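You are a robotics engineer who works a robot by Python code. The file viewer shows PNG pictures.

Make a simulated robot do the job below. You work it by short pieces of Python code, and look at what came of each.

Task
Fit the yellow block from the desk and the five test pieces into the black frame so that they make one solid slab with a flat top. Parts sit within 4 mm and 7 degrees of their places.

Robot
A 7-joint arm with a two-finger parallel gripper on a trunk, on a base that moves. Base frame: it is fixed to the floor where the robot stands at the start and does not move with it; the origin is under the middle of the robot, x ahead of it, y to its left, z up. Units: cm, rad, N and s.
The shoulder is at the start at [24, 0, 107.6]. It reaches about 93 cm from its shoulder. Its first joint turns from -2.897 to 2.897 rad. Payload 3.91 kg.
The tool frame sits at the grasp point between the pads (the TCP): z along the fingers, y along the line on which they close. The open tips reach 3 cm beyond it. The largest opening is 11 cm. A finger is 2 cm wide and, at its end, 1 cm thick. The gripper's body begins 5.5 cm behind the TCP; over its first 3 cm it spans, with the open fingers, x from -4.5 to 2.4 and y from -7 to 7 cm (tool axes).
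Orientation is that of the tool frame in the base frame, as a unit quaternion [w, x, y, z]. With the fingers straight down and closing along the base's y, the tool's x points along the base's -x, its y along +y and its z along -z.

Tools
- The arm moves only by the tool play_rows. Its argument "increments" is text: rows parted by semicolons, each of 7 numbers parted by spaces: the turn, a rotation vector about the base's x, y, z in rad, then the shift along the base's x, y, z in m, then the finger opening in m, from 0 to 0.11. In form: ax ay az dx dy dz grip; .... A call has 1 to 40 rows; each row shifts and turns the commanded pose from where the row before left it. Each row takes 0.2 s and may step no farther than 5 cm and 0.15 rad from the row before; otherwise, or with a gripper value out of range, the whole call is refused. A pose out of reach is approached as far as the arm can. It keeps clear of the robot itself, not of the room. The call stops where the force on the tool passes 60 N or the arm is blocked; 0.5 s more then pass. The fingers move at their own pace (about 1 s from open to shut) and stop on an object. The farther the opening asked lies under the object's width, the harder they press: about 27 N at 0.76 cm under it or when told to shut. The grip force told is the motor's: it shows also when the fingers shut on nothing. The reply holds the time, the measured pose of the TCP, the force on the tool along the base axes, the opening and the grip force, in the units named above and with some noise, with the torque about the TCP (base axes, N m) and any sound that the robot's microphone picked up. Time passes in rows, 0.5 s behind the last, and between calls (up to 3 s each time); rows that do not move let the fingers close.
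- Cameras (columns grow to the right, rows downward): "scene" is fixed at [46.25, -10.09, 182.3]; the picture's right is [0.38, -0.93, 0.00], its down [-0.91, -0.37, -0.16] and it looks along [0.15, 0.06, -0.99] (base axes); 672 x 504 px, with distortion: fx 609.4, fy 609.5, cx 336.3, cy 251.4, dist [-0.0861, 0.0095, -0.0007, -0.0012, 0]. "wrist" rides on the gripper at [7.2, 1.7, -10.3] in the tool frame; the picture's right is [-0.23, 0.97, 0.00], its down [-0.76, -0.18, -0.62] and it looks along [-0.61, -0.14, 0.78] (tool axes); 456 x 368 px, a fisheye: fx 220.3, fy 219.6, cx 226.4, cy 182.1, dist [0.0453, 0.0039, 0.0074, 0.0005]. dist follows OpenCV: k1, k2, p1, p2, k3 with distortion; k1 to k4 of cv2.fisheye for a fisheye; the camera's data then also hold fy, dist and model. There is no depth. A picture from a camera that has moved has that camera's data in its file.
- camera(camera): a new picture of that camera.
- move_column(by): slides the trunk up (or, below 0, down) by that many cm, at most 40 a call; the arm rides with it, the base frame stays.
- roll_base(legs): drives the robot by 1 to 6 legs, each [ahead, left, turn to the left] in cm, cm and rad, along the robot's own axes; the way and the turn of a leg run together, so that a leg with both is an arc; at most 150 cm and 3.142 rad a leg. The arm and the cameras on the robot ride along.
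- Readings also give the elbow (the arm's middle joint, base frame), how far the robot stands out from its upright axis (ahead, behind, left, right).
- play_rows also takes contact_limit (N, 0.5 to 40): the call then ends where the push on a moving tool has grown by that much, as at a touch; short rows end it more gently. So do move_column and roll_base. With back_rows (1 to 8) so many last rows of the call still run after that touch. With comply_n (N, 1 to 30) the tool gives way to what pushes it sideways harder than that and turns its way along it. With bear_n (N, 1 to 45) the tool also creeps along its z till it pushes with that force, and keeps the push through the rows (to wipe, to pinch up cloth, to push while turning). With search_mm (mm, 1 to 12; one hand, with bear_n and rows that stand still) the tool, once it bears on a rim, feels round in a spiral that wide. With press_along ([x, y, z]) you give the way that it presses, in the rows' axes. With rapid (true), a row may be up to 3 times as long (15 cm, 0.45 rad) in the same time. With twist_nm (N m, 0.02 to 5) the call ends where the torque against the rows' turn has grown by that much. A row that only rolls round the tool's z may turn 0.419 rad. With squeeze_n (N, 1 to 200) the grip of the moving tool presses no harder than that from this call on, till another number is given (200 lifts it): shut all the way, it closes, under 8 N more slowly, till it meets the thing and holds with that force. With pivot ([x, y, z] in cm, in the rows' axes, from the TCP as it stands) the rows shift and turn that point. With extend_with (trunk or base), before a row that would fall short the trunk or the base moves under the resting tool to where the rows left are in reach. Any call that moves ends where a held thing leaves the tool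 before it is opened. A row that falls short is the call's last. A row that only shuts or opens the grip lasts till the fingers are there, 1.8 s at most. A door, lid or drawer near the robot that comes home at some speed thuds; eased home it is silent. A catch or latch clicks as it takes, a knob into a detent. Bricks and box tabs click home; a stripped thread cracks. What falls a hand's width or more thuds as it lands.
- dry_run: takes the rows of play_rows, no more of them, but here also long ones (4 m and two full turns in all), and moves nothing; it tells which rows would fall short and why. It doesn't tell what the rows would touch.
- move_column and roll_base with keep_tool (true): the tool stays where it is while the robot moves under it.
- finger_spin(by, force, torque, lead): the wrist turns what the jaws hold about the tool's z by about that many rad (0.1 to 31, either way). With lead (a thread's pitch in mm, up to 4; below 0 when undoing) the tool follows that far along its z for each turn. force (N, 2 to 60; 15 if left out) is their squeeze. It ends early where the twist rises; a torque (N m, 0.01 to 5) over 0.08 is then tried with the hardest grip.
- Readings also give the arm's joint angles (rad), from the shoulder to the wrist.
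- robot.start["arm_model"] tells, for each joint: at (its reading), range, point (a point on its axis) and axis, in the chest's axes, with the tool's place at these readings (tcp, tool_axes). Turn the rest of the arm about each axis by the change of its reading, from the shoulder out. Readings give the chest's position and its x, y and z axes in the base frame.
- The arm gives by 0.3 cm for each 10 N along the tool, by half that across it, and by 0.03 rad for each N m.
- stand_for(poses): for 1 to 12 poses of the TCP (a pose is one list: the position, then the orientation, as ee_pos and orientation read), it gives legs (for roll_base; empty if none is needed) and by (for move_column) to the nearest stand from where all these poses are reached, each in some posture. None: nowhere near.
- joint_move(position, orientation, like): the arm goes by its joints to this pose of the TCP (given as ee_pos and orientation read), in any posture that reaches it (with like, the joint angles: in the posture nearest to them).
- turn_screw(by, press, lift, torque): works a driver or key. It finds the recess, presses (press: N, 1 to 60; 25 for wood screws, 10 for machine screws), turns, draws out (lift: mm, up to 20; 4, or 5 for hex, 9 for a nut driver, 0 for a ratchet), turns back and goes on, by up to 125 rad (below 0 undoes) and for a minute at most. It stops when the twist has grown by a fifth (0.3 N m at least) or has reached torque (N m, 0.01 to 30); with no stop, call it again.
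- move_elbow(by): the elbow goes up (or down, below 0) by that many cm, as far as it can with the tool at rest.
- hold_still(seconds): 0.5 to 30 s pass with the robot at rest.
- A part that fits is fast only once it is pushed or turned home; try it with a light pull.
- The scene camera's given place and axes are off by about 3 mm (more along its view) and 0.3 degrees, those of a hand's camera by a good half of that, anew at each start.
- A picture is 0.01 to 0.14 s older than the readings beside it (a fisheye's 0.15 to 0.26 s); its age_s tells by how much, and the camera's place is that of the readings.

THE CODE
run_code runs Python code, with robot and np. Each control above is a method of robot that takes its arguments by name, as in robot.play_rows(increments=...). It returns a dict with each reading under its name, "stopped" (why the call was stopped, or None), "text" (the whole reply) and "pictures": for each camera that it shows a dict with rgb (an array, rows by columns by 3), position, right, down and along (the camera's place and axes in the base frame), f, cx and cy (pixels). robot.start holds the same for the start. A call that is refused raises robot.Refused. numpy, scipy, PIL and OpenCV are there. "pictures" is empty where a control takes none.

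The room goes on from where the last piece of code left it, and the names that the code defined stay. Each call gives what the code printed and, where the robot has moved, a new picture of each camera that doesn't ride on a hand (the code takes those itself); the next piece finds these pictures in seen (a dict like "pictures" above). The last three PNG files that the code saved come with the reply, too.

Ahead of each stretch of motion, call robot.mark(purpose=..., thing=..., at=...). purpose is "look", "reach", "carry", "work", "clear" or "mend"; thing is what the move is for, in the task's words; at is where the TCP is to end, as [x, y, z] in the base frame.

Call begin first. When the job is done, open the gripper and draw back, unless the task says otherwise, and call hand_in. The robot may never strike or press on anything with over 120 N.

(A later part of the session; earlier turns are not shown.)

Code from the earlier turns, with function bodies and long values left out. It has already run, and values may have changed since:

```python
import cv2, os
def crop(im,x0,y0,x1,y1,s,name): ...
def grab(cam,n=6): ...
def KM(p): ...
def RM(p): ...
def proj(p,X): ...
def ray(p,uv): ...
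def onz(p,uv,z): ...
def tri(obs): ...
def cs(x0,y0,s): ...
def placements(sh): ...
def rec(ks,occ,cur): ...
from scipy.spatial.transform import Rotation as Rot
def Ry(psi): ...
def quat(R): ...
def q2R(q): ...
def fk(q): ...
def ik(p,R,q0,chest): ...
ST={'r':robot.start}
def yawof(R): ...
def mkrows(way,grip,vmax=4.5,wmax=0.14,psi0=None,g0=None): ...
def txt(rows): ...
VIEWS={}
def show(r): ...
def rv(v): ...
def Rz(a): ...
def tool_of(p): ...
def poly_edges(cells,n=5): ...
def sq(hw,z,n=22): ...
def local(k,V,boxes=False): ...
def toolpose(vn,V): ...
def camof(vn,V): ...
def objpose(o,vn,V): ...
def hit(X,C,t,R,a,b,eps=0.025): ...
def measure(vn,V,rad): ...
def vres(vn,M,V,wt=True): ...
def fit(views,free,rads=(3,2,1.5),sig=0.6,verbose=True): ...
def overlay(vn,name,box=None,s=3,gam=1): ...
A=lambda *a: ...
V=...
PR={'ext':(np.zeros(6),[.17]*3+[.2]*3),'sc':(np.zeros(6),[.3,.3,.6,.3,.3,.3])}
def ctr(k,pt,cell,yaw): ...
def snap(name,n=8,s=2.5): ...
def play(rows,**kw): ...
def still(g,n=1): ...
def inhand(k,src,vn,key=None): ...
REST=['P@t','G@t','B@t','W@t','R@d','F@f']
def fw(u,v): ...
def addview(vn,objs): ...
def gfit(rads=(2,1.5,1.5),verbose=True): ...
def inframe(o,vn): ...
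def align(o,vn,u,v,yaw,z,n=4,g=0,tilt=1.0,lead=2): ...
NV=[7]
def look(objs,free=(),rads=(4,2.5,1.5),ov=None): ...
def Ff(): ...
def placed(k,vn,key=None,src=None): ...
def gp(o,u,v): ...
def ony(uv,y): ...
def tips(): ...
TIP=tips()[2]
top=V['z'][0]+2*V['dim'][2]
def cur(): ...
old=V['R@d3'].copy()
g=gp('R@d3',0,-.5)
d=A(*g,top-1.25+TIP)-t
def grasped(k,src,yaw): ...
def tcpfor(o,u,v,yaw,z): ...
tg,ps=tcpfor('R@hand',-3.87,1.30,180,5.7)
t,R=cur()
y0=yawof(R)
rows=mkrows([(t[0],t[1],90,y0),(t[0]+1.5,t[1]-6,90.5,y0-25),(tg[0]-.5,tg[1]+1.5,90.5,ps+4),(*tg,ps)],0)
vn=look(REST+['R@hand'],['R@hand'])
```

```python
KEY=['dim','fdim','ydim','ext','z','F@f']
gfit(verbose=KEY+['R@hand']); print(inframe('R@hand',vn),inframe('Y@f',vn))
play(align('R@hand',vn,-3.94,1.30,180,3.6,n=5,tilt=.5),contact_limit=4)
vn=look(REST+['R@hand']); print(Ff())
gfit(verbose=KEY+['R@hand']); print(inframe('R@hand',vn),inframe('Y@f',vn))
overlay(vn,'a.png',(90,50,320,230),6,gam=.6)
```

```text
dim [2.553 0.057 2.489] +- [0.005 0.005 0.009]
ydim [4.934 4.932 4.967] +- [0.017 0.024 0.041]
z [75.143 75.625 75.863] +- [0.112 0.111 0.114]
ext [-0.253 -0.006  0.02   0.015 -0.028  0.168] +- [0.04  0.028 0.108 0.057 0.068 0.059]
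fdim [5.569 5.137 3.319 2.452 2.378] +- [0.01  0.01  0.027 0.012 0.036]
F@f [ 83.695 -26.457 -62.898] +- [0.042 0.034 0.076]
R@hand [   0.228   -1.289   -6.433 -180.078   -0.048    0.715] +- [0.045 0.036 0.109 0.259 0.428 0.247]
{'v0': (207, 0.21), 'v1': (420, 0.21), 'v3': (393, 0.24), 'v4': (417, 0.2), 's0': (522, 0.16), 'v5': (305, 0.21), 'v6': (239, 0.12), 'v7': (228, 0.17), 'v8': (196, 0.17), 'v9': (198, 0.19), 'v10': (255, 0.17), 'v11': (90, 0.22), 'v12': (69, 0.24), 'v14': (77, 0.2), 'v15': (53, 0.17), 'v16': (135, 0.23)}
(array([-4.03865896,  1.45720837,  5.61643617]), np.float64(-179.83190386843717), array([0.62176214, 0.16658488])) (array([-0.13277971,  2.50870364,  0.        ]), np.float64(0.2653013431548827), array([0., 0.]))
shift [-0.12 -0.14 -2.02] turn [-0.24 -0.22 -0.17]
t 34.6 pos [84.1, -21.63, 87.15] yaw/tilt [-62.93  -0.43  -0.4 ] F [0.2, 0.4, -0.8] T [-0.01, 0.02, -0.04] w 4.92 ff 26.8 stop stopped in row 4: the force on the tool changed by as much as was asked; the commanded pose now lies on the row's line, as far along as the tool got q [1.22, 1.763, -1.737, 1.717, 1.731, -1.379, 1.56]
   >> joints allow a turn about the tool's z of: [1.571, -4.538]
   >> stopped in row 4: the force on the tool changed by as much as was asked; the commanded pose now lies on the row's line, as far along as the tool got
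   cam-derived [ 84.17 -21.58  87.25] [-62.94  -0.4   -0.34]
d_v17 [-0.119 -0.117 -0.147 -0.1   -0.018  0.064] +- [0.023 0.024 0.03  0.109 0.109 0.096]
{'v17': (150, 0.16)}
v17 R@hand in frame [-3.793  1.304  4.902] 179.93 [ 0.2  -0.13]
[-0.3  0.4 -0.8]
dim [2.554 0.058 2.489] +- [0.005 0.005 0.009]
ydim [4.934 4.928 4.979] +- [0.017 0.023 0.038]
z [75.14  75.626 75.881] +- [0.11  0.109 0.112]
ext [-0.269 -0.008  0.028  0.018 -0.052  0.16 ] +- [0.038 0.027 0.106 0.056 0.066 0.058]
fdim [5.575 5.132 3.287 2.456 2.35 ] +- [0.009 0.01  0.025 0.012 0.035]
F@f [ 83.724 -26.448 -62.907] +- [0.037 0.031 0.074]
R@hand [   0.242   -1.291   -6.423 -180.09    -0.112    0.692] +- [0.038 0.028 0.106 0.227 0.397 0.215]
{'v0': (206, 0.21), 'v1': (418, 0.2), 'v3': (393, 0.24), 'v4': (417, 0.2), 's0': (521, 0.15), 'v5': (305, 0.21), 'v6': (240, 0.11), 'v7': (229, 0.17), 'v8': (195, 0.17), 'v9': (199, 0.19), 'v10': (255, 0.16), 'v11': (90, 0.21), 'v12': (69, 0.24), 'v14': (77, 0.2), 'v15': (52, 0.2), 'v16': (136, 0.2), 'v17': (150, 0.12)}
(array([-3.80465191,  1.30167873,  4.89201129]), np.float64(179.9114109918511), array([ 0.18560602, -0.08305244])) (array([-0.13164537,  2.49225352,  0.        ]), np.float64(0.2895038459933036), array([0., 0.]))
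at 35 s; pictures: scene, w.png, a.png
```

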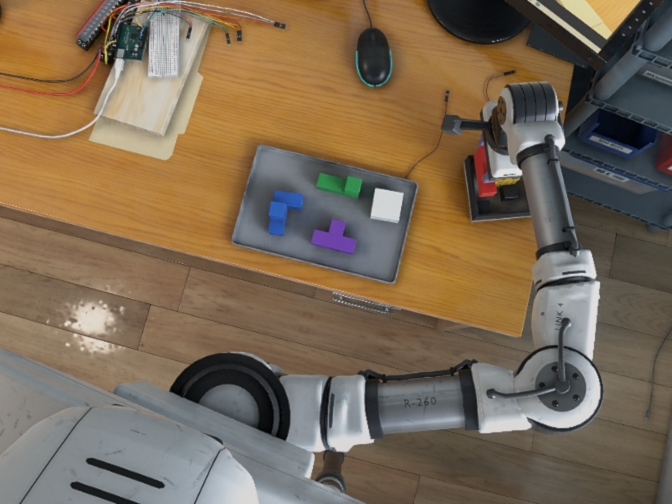

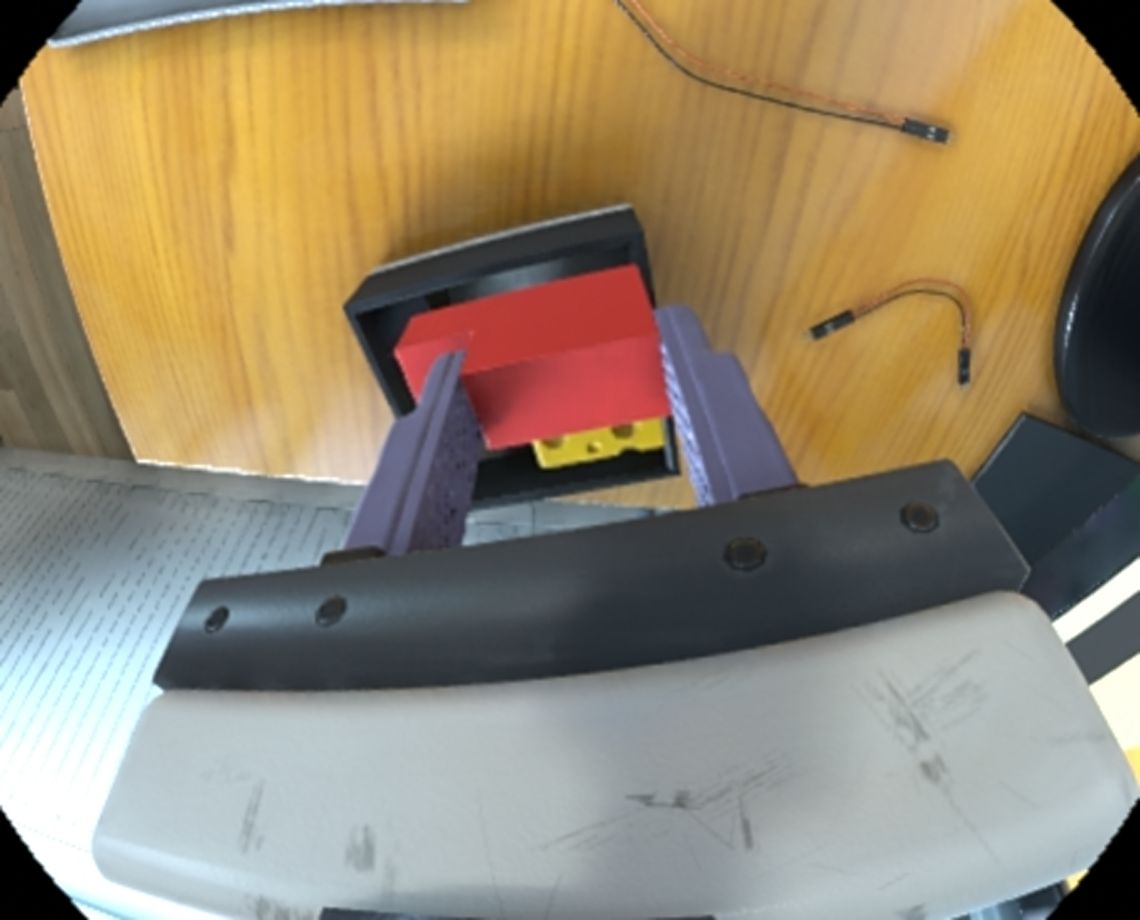

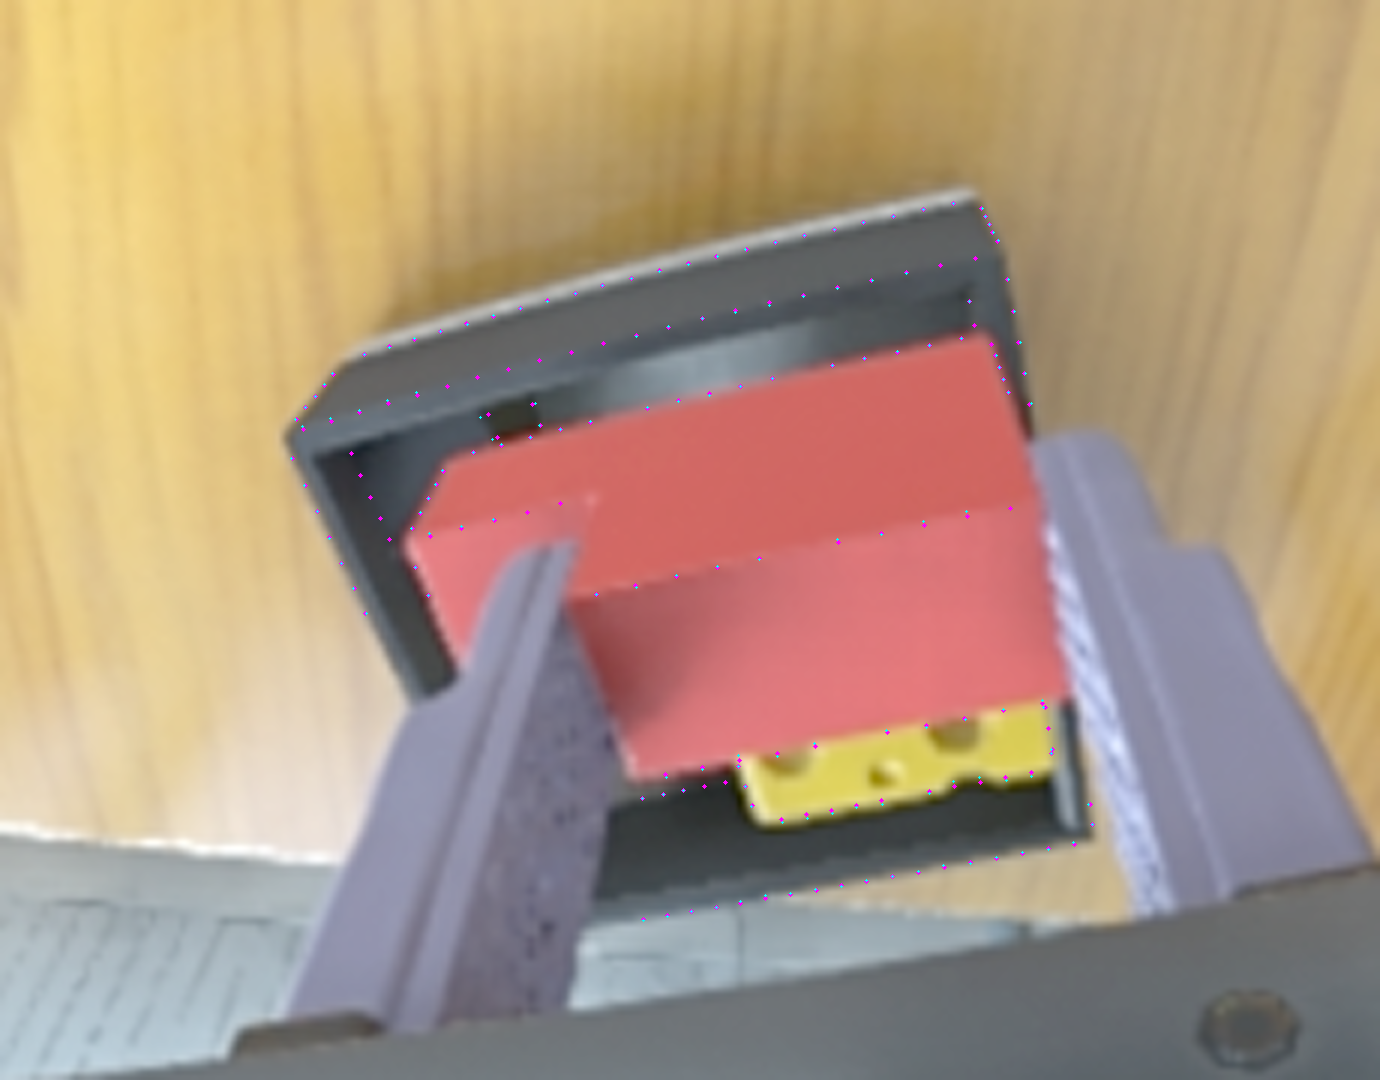

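```python
rows=align('R@hand',vn,-3.99,1.30,179.9,3.6,n=4,tilt=0,lead=1)
rows=[rows[0][:5]+[0.0005,0]]+[[0]*5+[rows[0][5]-0.0005/4,0]]*4
play(rows,contact_limit=4)
vn=look(REST+['R@hand']); print(Ff())
overlay(vn,'a.png',(90,50,320,230),6,gam=.6)
```

```text
shift [-0.09  0.16 -1.29] turn [-0.   -0.   -0.01]
t 36.0 pos [83.82, -21.31, 85.9] yaw/tilt [-62.93  -0.33  -0.34] F [-0.2, 0.1, -1.4] T [0.02, 0.0, -0.01] w 4.92 ff 26.9 stop None q [1.216, 1.744, -1.751, 1.723, 1.71, -1.365, 1.573]
   >> joints allow a turn about the tool's z of: [1.396, -4.538]
   cam-derived [ 83.96 -21.37  85.94] [-62.91  -0.32  -0.29]
d_v18 [-0.094  0.071  0.031 -0.083 -0.047 -0.025] +- [0.021 0.021 0.032 0.108 0.111 0.095]
{'v18': (145, 0.16)}
v18 R@hand in frame [-4.115  1.295  3.704] 179.9 [ 0.24 -0.07]
[-0.2 -0.1 -1.4]
at 36 s; pictures: scene, w.png, a.png
```

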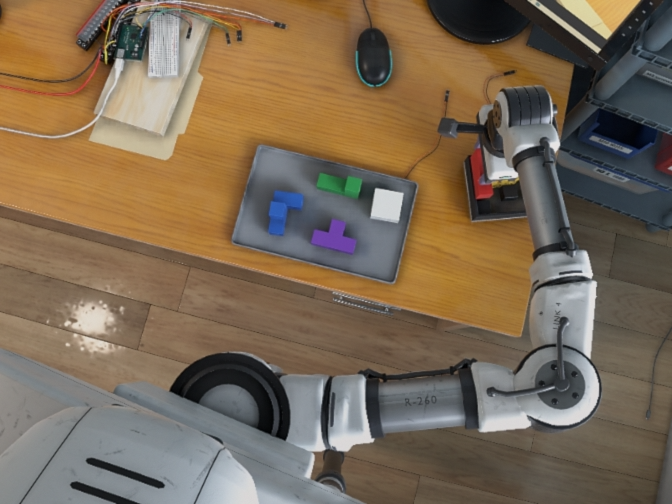

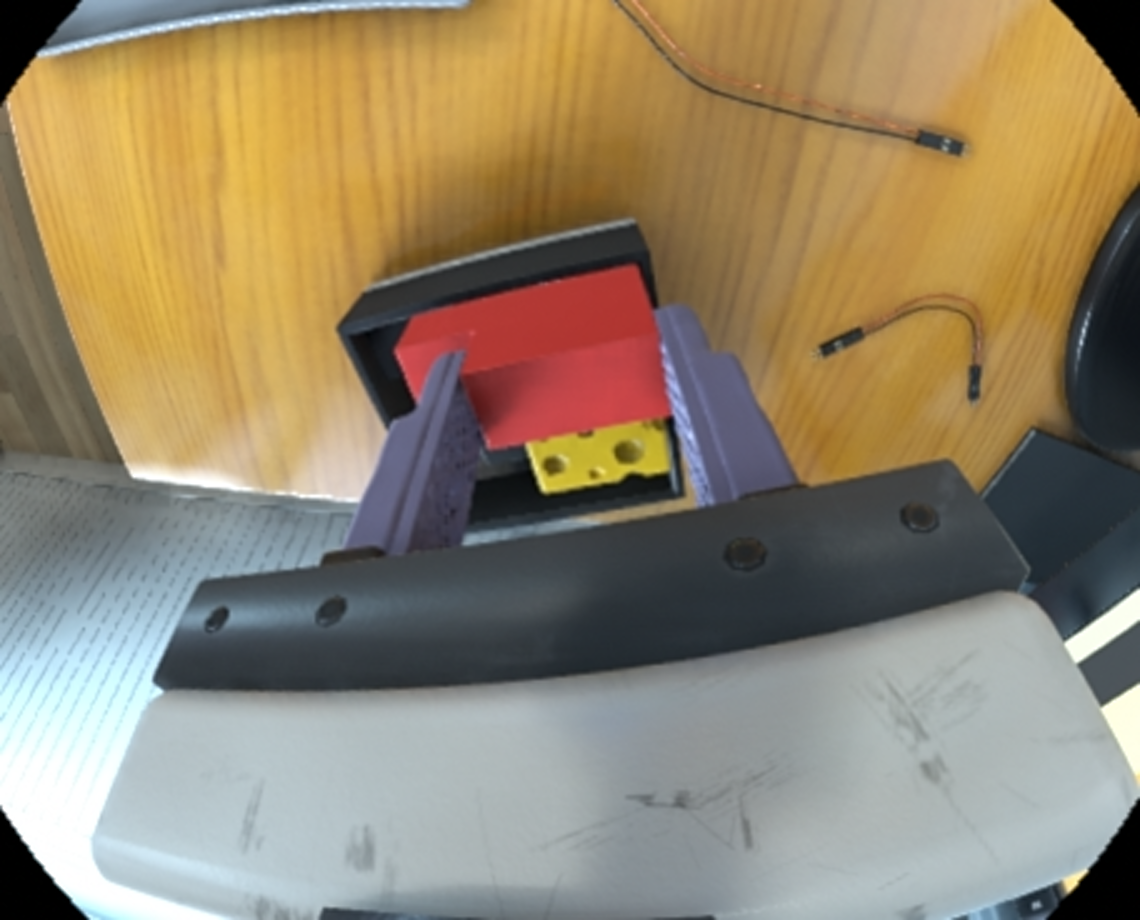

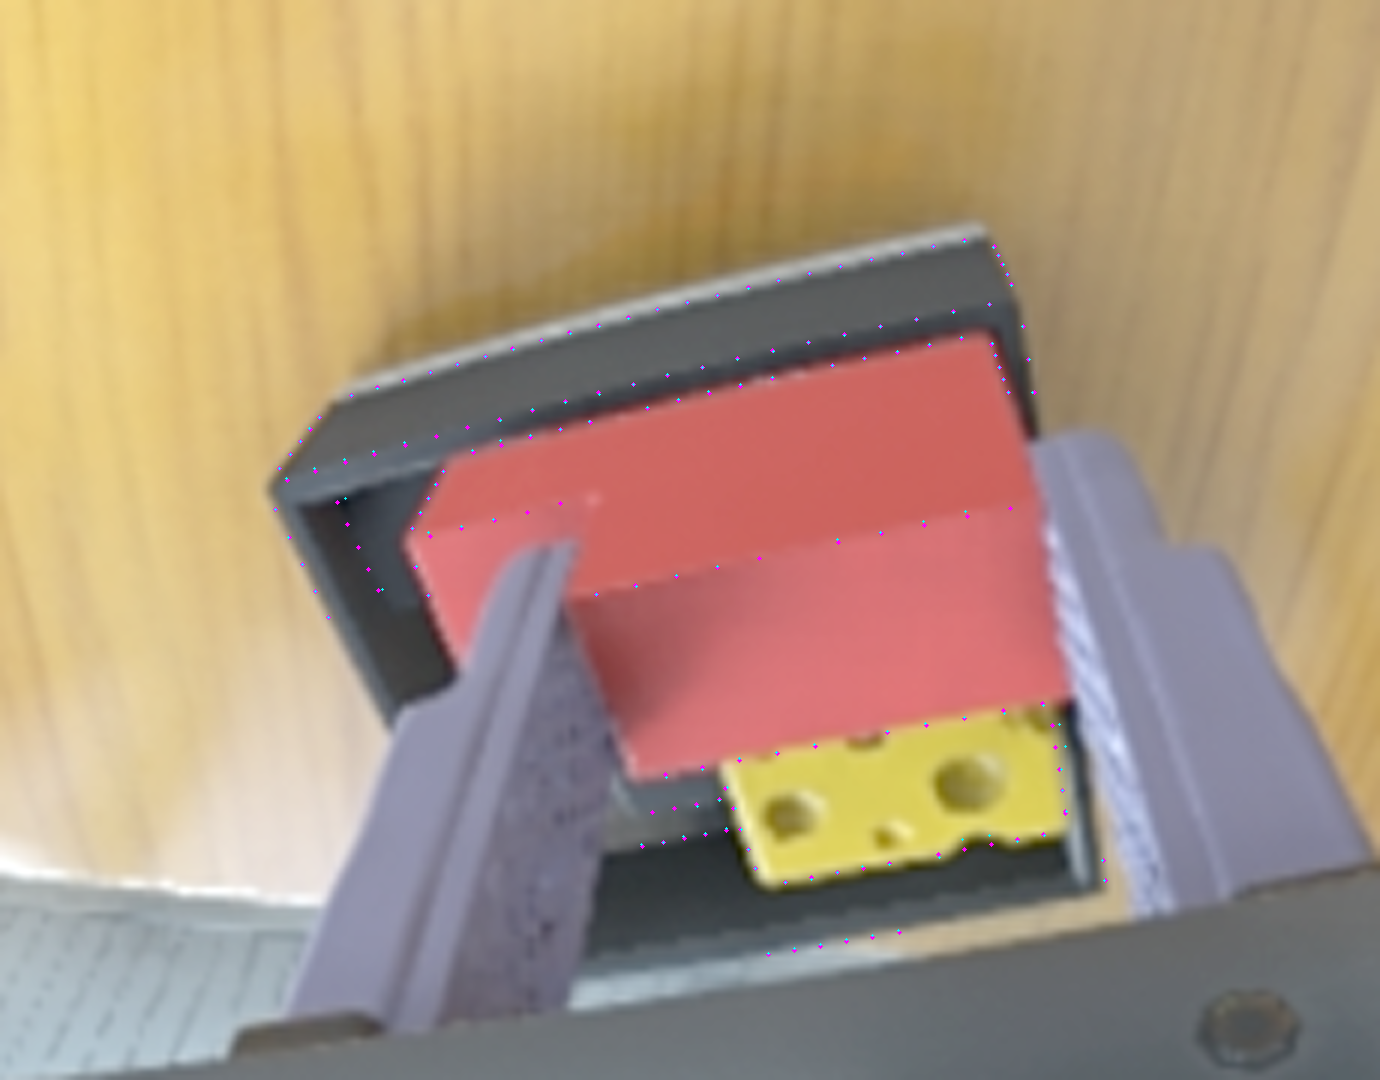

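```python
rows=align('R@hand',vn,-3.84,1.30,179.9,-0.2,n=8,tilt=0,lead=1)
rows=[rows[0][:5]+[0,0]]+[[0]*5+[rows[0][5],0]]*8
play(rows,contact_limit=5)
vn=look(REST+['R@hand']); print(Ff())
overlay(vn,'a.png',(90,50,320,230),6,gam=.6)
```

```text
shift [ 0.13 -0.24 -3.9 ] turn [-0. -0.  0.]
t 38.6 pos [84.13, -21.73, 82.32] yaw/tilt [-62.93  -0.33  -0.34] F [-0.1, 0.8, 0.1] T [0.01, 0.02, -0.02] w 4.92 ff 26.6 stop stopped in row 9: the force on the tool changed by as much as was asked; the commanded pose now lies on the row's line, as far along as the tool got q [1.204, 1.698, -1.808, 1.707, 1.66, -1.318, 1.573]
   >> joints allow a turn about the tool's z of: [1.396, -4.538]
   >> stopped in row 9: the force on the tool changed by as much as was asked; the commanded pose now lies on the row's line, as far along as the tool got
   cam-derived [ 84.16 -21.68  82.35] [-62.95  -0.35  -0.34]
d_v19 [-0.094 -0.04  -0.115  0.03   0.01   0.051] +- [0.016 0.019 0.031 0.112 0.113 0.097]
{'v19': (93, 0.16)}
v19 R@hand in frame [-3.79   1.241 -0.035] 179.89 [ 0.24 -0.06]
[-0.8  0.3  0.1]
at 39 s; pictures: scene, w.png, a.png
```

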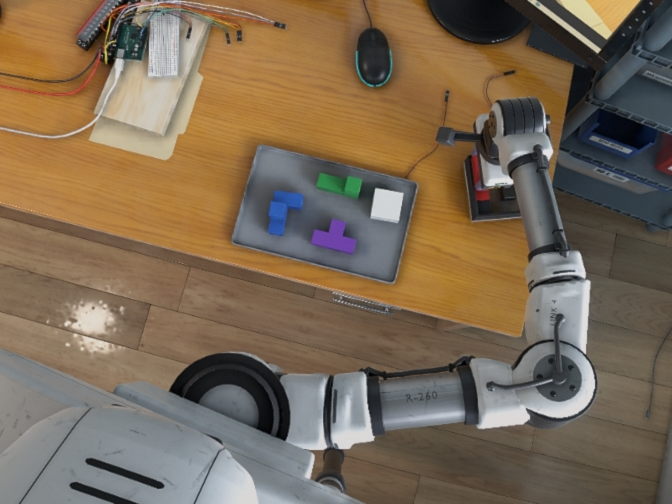

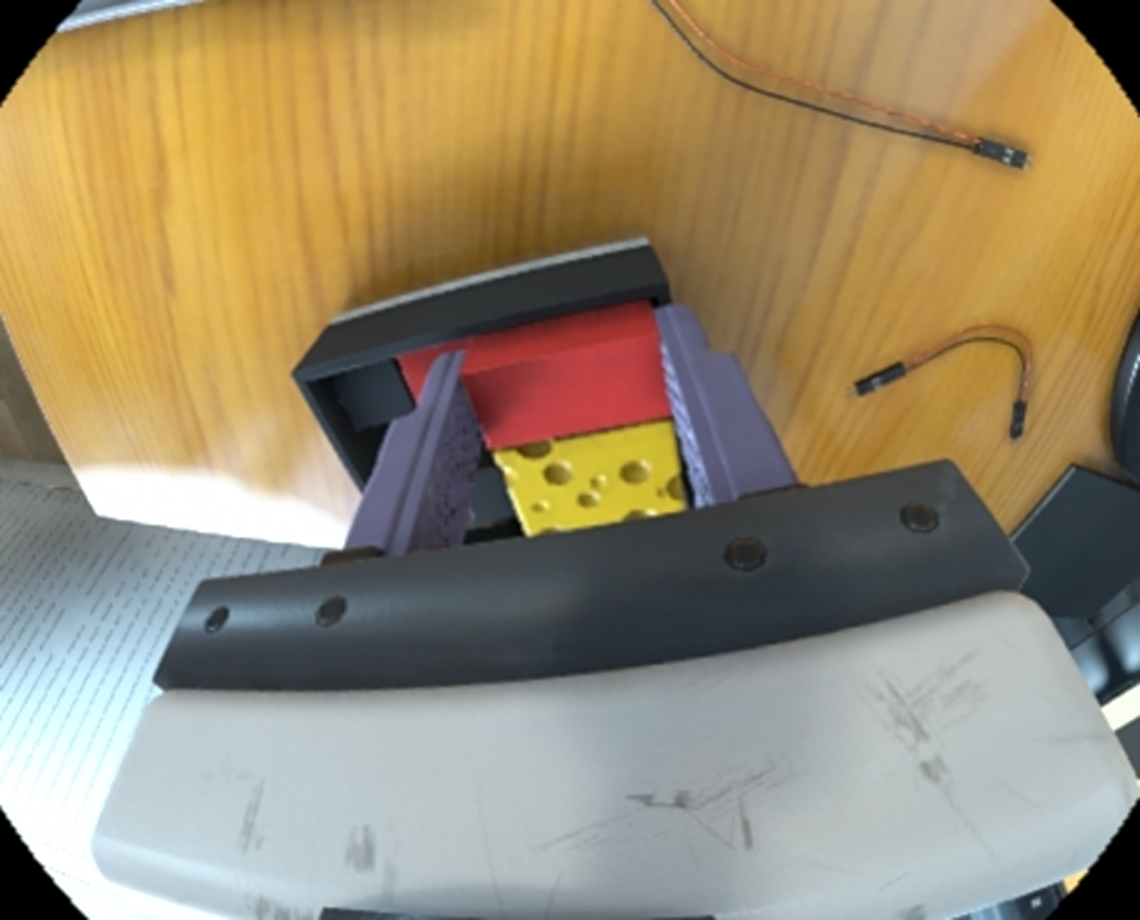

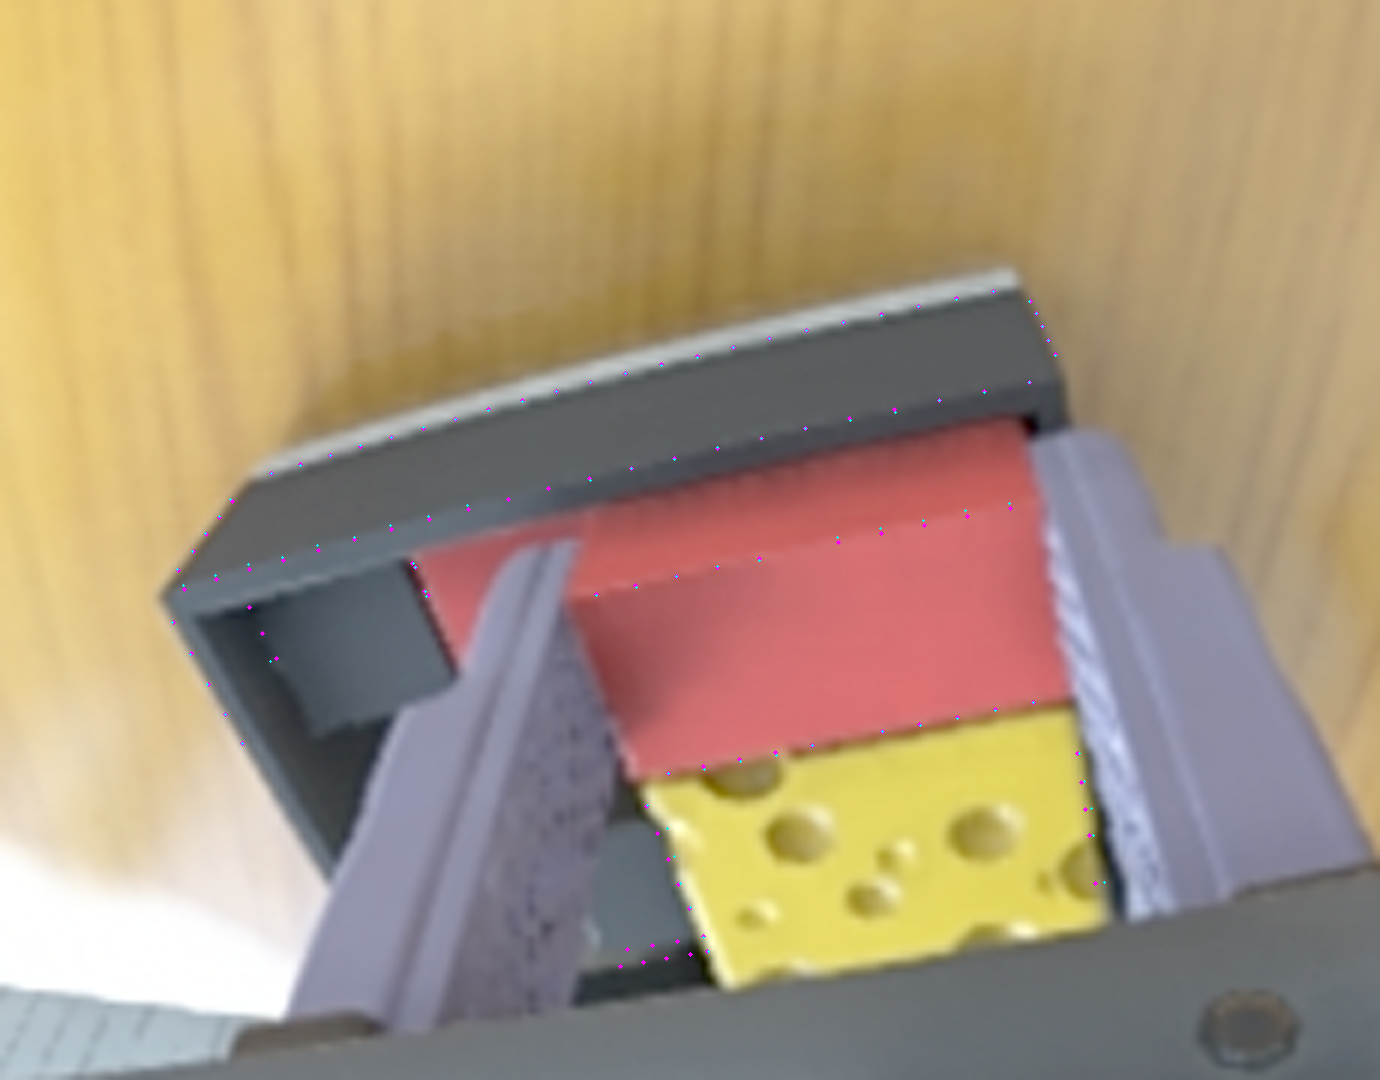

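```python
REST.append(placed('R',vn)); V['Y@f2']=V['Y@f'].copy(); PR['Y@f2']=(V['Y@f'].copy(),[.2,.2,1]); REST[REST.index('Y@f')]='Y@f2'; addview(vn,[o for o in REST if o!='R@f']+['R@hand'])
t,_=cur()
robot.mark(purpose='clear',thing='red test piece',at=[round(t[0],1),round(t[1],1),round(t[2]+4.5,1)])
play(still(6.4)+[[0,0,0,0,0,d/100,.064] for d in (1,2,1.5)])
vn=look(REST,['Y@f2','R@f']); os.replace('w.png','a.png'); print(inframe('Y@f2',vn),inframe('R@f',vn))
g=gp('G@t',1,0); ps=V['G@t'][2]+90; TIP=tips()[2]; top=V['z'][1]+2*V['dim'][2]
robot.mark(purpose='reach',thing='green test piece',at=[*g.round(2).tolist(),round(top-1.25+TIP,2)])
rows=mkrows([(g[0]+2,g[1]-3,88,ps-12),(*g,top+TIP+1.3,ps)],4.8)
print(robot.dry_run(increments=txt(rows))['text'],len(rows))
play(rows); vn=look(REST); overlay(vn,'w.png',None,3)
```

```text
t 40.3 pos [84.04, -21.81, 87.03] yaw/tilt [-62.93  -0.33  -0.34] F [0.2, 0.3, -1.0] T [-0.01, -0.02, 0.01] w 6.42 ff 0.1 stop None q [1.222, 1.747, -1.728, 1.714, 1.717, -1.389, 1.56]
   >> joints allow a turn about the tool's z of: [1.571, -4.538]
   cam-derived [ 84.1  -21.77  87.04] [-62.92  -0.33  -0.32]
d_v20 [-0.021  0.041 -0.347  0.095 -0.062  0.025] +- [0.021 0.021 0.027 0.106 0.107 0.089]
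Y@f2 [ 86.    -25.334 -63.121] +- [0.031 0.043 0.643]
R@f [ 83.111 -22.529 117.234] +- [0.019 0.019 0.352]
{'v20': (207, 0.19)}
(array([0.04486676, 2.53455203, 0.        ]), np.float64(-0.21458040240380663), array([0., 0.])) (array([-3.7680117 ,  1.23957303,  0.        ]), np.float64(-179.8593557261327), array([0., 0.]))
every row is in reach 11
t 42.8 pos [72.93, -1.93, 84.48] yaw/tilt [ 7.91 -0.11  0.01] F [-0.3, 0.4, -0.6] T [-0.01, -0.01, -0.04] w 4.78 ff 0.0 stop None q [1.091, 1.735, -1.73, 2.239, 1.6, -1.344, 0.991]
   >> joints allow a turn about the tool's z of: [1.92, -3.84]
   cam-derived [72.92 -1.88 84.46] [ 7.91 -0.11  0.05]
d_v21 [ 0.174 -0.15   0.129 -0.138 -0.05  -0.73 ] +- [0.014 0.01  0.016 0.057 0.093 0.03 ]
{'v21': (327, 0.3)}
at 43 s; pictures: scene, a.png, w.png
```

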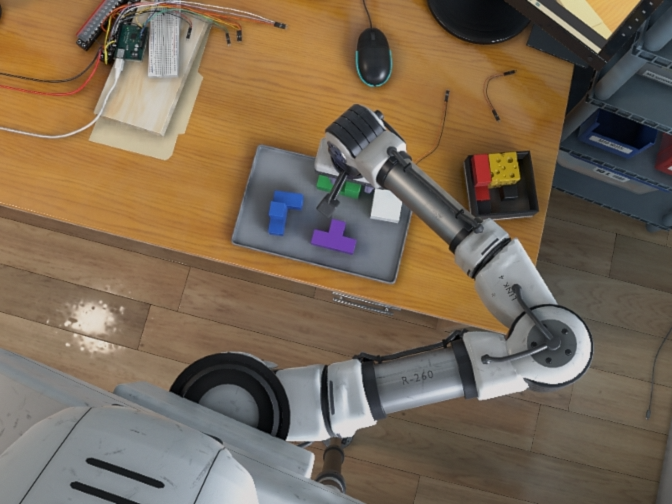

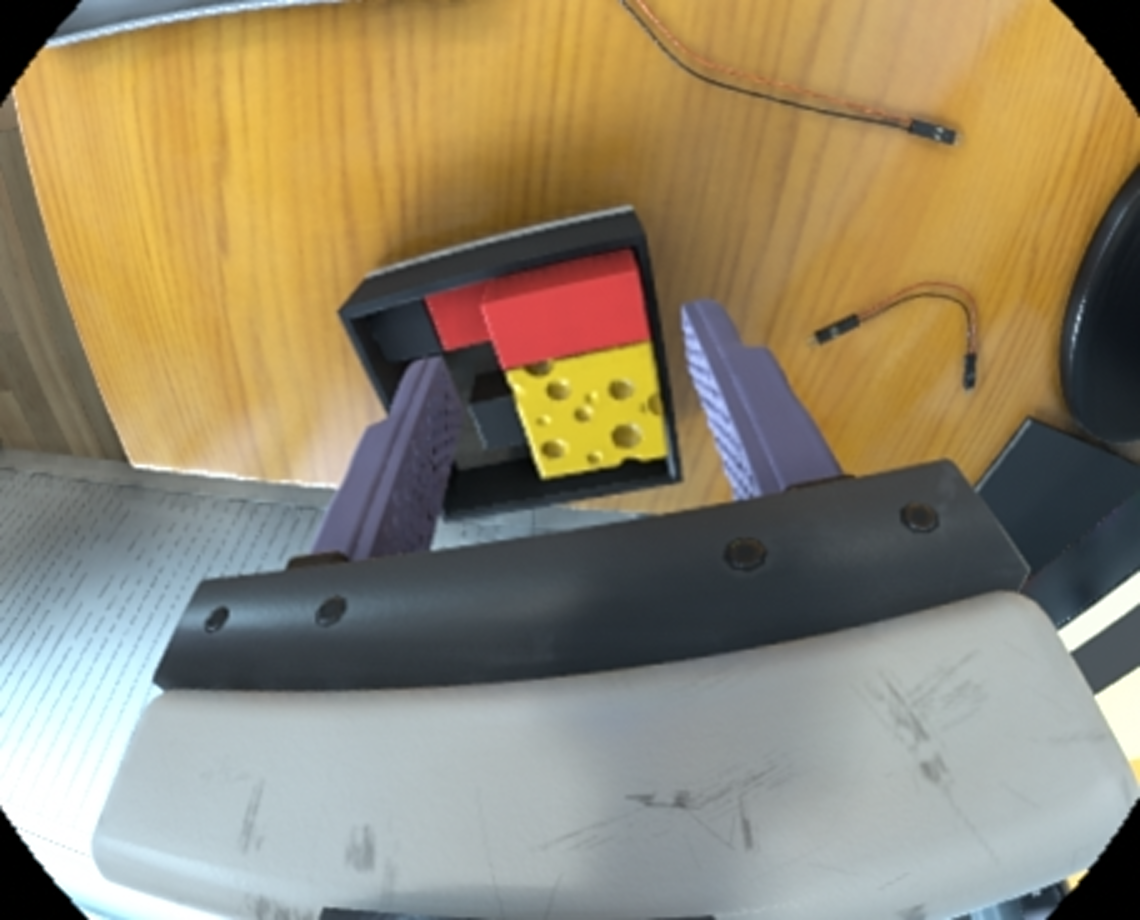

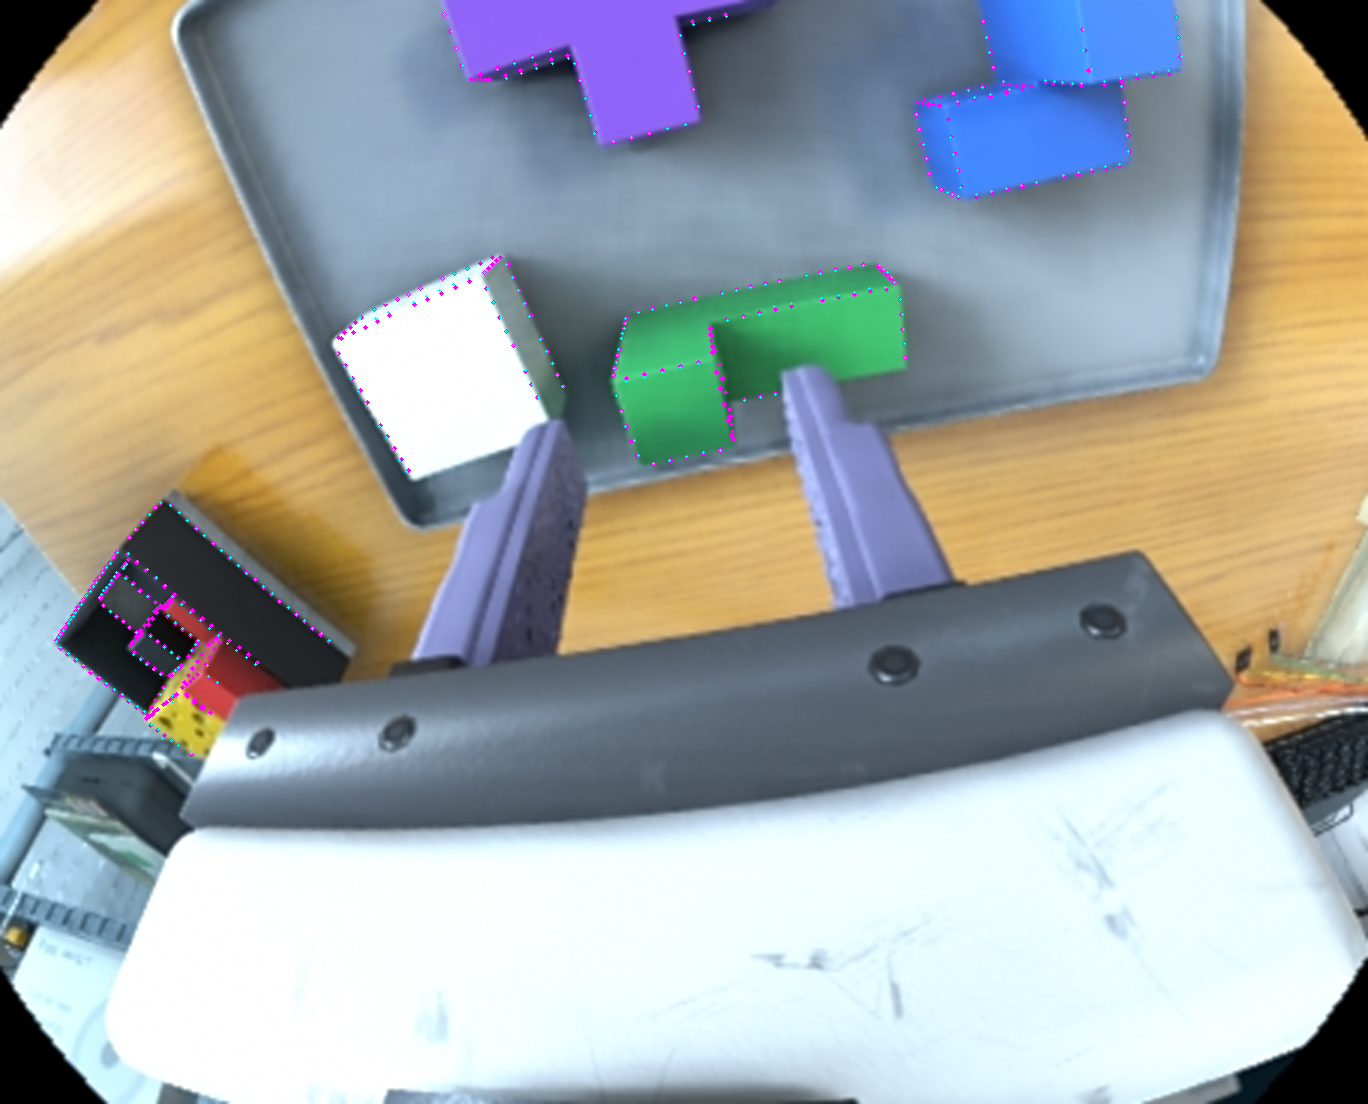

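```python
def addview(vn,objs):
    p=VIEWS[vn]; p['objs']=list(objs)
    if p['model']=='fisheye':
        t,R=tool_of(p); m=np.r_[(p['ee']-t)/2,np.degrees(Rot.from_matrix(p['Ree']@R.T).as_rotvec())/2]
        V.setdefault('d_'+vn,m.copy()); PR['d_'+vn]=(m,[.12]*3+[.2,.2,.35])
for k in VIEWS: addview(k,VIEWS[k]['objs'])
gfit(verbose=KEY+['G@t']+['d_v%d'%i for i in (16,17,18,19,20,21)])
print(inframe('Y@f2',vn),inframe('R@f',vn))
def godown(o,u,v,dpsi,top,depth,op,vn):
    t,R=toolpose(vn,V); g=gp(o,u,v); d=A(*g,top-depth+tips()[2])-t
    dy=np.radians((V[o][2]+dpsi-yawof(R)+180)%360-180); print('d',d.round(2),np.degrees(dy).round(2))
    play([[0,0,dy/2*(i<2),*(d[:2]/200*(i<2)),d[2]/300,op/100] for i in range(3)]+still(0),squeeze_n=27)
godown('G@t',1,0,90,V['z'][1]+2*V['dim'][2],1.3,4.8,vn)
REST.remove('G@t'); vn=grasped('G','G@t',-90)
```

```text
dim [2.554 0.055 2.486] +- [0.005 0.004 0.009]
ydim [4.938 4.942 4.969] +- [0.017 0.021 0.033]
z [75.171 75.659 75.891] +- [0.113 0.111 0.112]
ext [-0.265 -0.009  0.018 -0.003 -0.028  0.156] +- [0.04  0.031 0.106 0.07  0.072 0.099]
fdim [5.576 5.128 3.27  2.455 2.36 ] +- [0.01  0.01  0.019 0.011 0.025]
G@t [ 72.886   0.424 -82.145] +- [0.044 0.039 0.189]
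F@f [ 83.702 -26.44  -62.894] +- [0.042 0.037 0.091]
d_v16 [-0.117  0.099  0.105 -0.038 -0.012  0.227] +- [0.051 0.054 0.047 0.179 0.175 0.166]
d_v17 [-0.133 -0.091 -0.166 -0.119 -0.051  0.115] +- [0.048 0.052 0.046 0.173 0.171 0.17 ]
d_v18 [-0.117  0.078  0.039 -0.124 -0.076 -0.028] +- [0.047 0.05  0.047 0.168 0.177 0.167]
d_v19 [-0.105 -0.038 -0.123  0.035  0.038  0.123] +- [0.043 0.049 0.05  0.184 0.185 0.175]
d_v20 [-0.046  0.036 -0.396  0.035 -0.099  0.083] +- [0.045 0.049 0.043 0.16  0.161 0.15 ]
d_v21 [ 0.18  -0.143  0.144 -0.18   0.042 -0.793] +- [0.039 0.037 0.037 0.095 0.134 0.091]
{'v0': (207, 0.21), 'v1': (419, 0.2), 'v3': (393, 0.25), 'v4': (418, 0.19), 's0': (520, 0.15), 'v5': (304, 0.22), 'v6': (239, 0.12), 'v7': (230, 0.17), 'v8': (197, 0.15), 'v9': (199, 0.17), 'v10': (254, 0.16), 'v11': (90, 0.2), 'v12': (69, 0.22), 'v14': (77, 0.2), 'v15': (53, 0.21), 'v16': (135, 0.15), 'v17': (149, 0.12), 'v18': (144, 0.12), 'v19': (77, 0.16), 'v20': (206, 0.16), 'v21': (328, 0.25)}
(array([0.01906828, 2.54125888, 0.        ]), np.float64(-0.24237306172089426), array([0., 0.])) (array([-3.77869422,  1.24427362,  0.        ]), np.float64(-179.94288145303847), array([0., 0.]))
d [ 0.15 -0.14 -2.53] 0.73
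t 44.7 pos [73.41, -2.02, 81.75] yaw/tilt [ 8.38 -0.01 -0.11] F [0.7, -0.4, 0.1] T [0.01, -0.02, -0.02] w 2.37 ff 26.6 stop None q [1.079, 1.695, -1.787, 2.215, 1.539, -1.321, 0.979]
   >> joints allow a turn about the tool's z of: [1.92, -3.84]
   cam-derived [73.4  -2.06 81.73] [ 8.36 -0.03 -0.07]
d_v22 [ 0.037 -0.05   0.181  0.001  0.085 -0.072] +- [0.01  0.01  0.015 0.07  0.124 0.024]
G@hand [ -0.172   2.515  -6.192 -89.858  -0.106  -0.212] +- [0.021 0.018 0.044 0.277 0.347 0.332]
{'v22': (331, 0.24)}
at 45 s; pictures: scene, w.png, a.png
```

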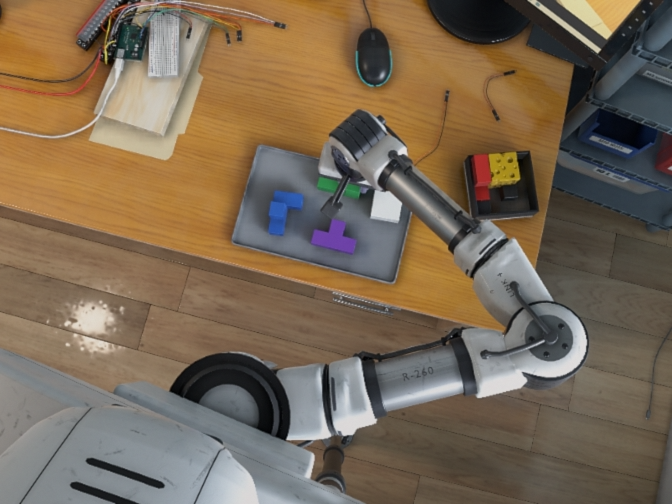

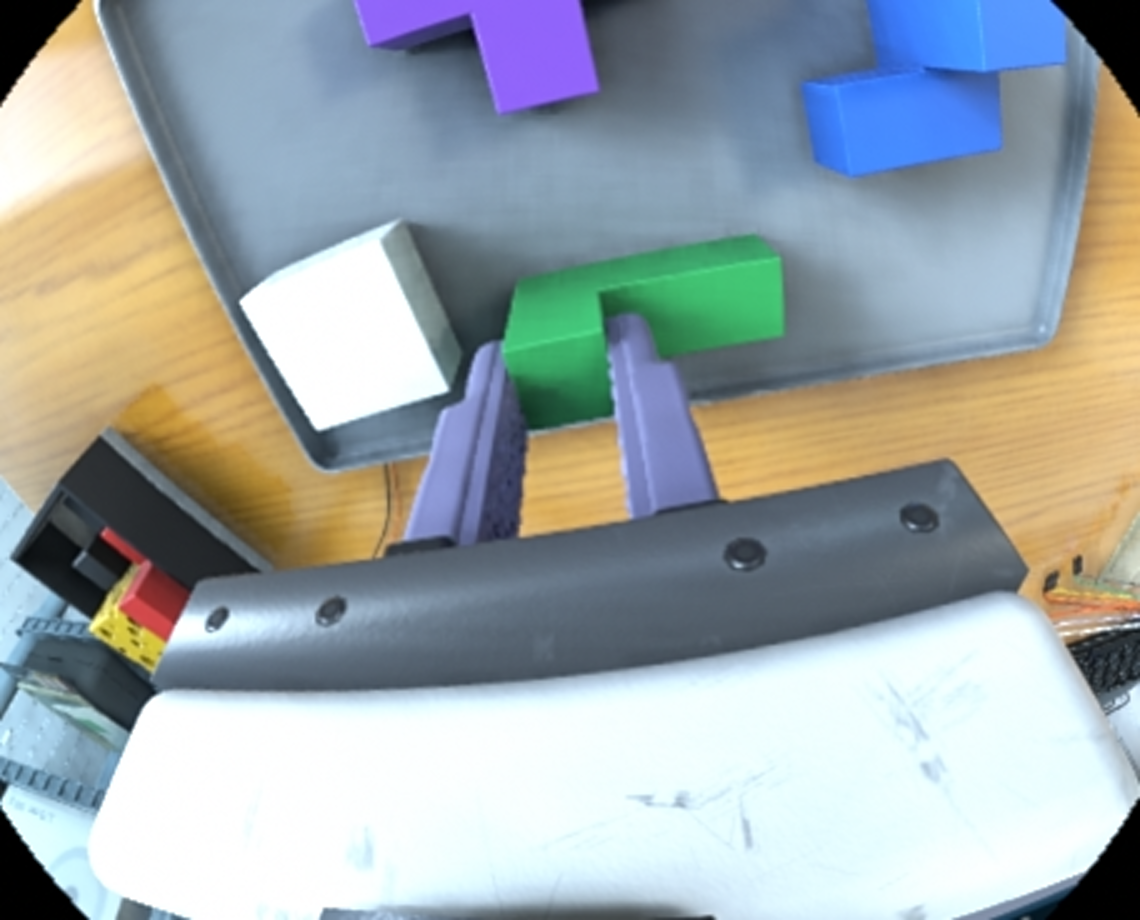

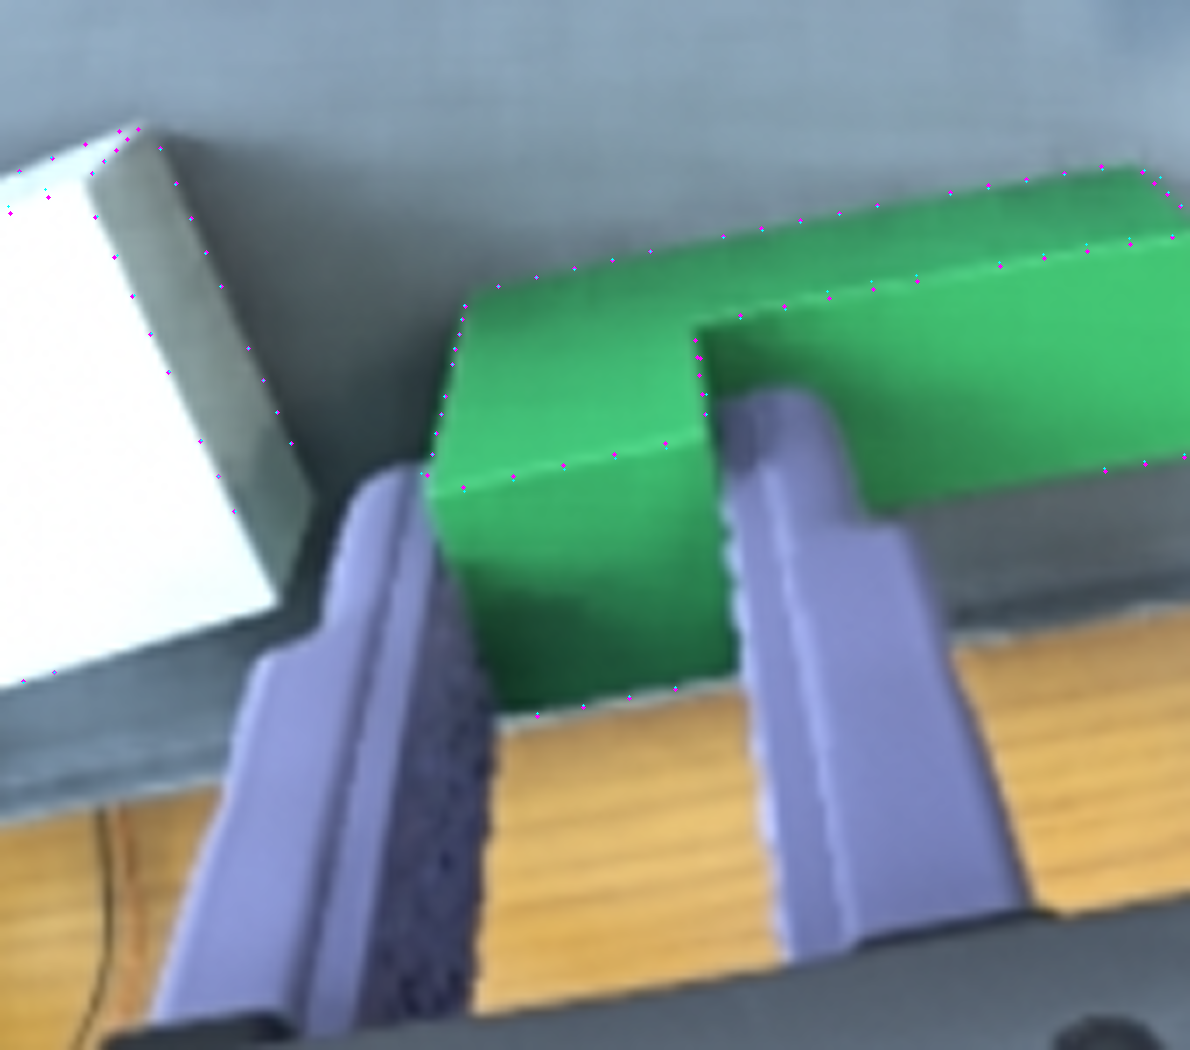

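```python
tg,ps=tcpfor('G@hand',4.15,1.30,90,5.7); print(tg,ps)
robot.mark(purpose='carry',thing='green test piece',at=tcpfor('G@hand',3.84,1.3,90,0)[0].round(2).tolist())
t,R=cur(); y0=yawof(R)
rows=mkrows([(t[0],t[1],89.5,y0),(t[0]+3,t[1]-5,90,y0+22),(tg[0]-.4,tg[1]+.6,90,ps-3),(*tg,ps)],0)
print(robot.dry_run(increments=txt(rows))['text'],len(rows))
play(rows); vn=look(REST+['G@hand'],['G@hand'])
overlay(vn,'a.png',(130,40,360,220),6,gam=.6)
```

```text
[ 88.91315546 -28.2483775   87.78267605] 116.96422766429794
every row is in reach 17
t 48.6 pos [89.02, -28.45, 87.89] yaw/tilt [117.07   0.08  -0.35] F [-0.4, -0.7, -0.6] T [-0.03, -0.01, 0.02] w 2.37 ff 27.3 stop None q [1.145, 1.639, -1.627, 1.391, 1.642, -1.529, -1.805]
   >> joints allow a turn about the tool's z of: [4.887, -1.047]
   cam-derived [ 88.99 -28.51  87.87] [117.03   0.05  -0.33]
d_v23 [0.002 0.128 0.02  0.072 0.057 0.113] +- [0.035 0.038 0.042 0.174 0.172 0.138]
G@hand [ -0.171   2.558  -6.199 -90.095  -0.074   0.   ] +- [0.018 0.018 0.042 0.238 0.333 0.304]
{'v23': (160, 0.11)}
v23 G@hand in frame [4.367 1.19  5.779] 89.9 [-0.19  0.09]
at 49 s; pictures: scene, w.png, a.png
```

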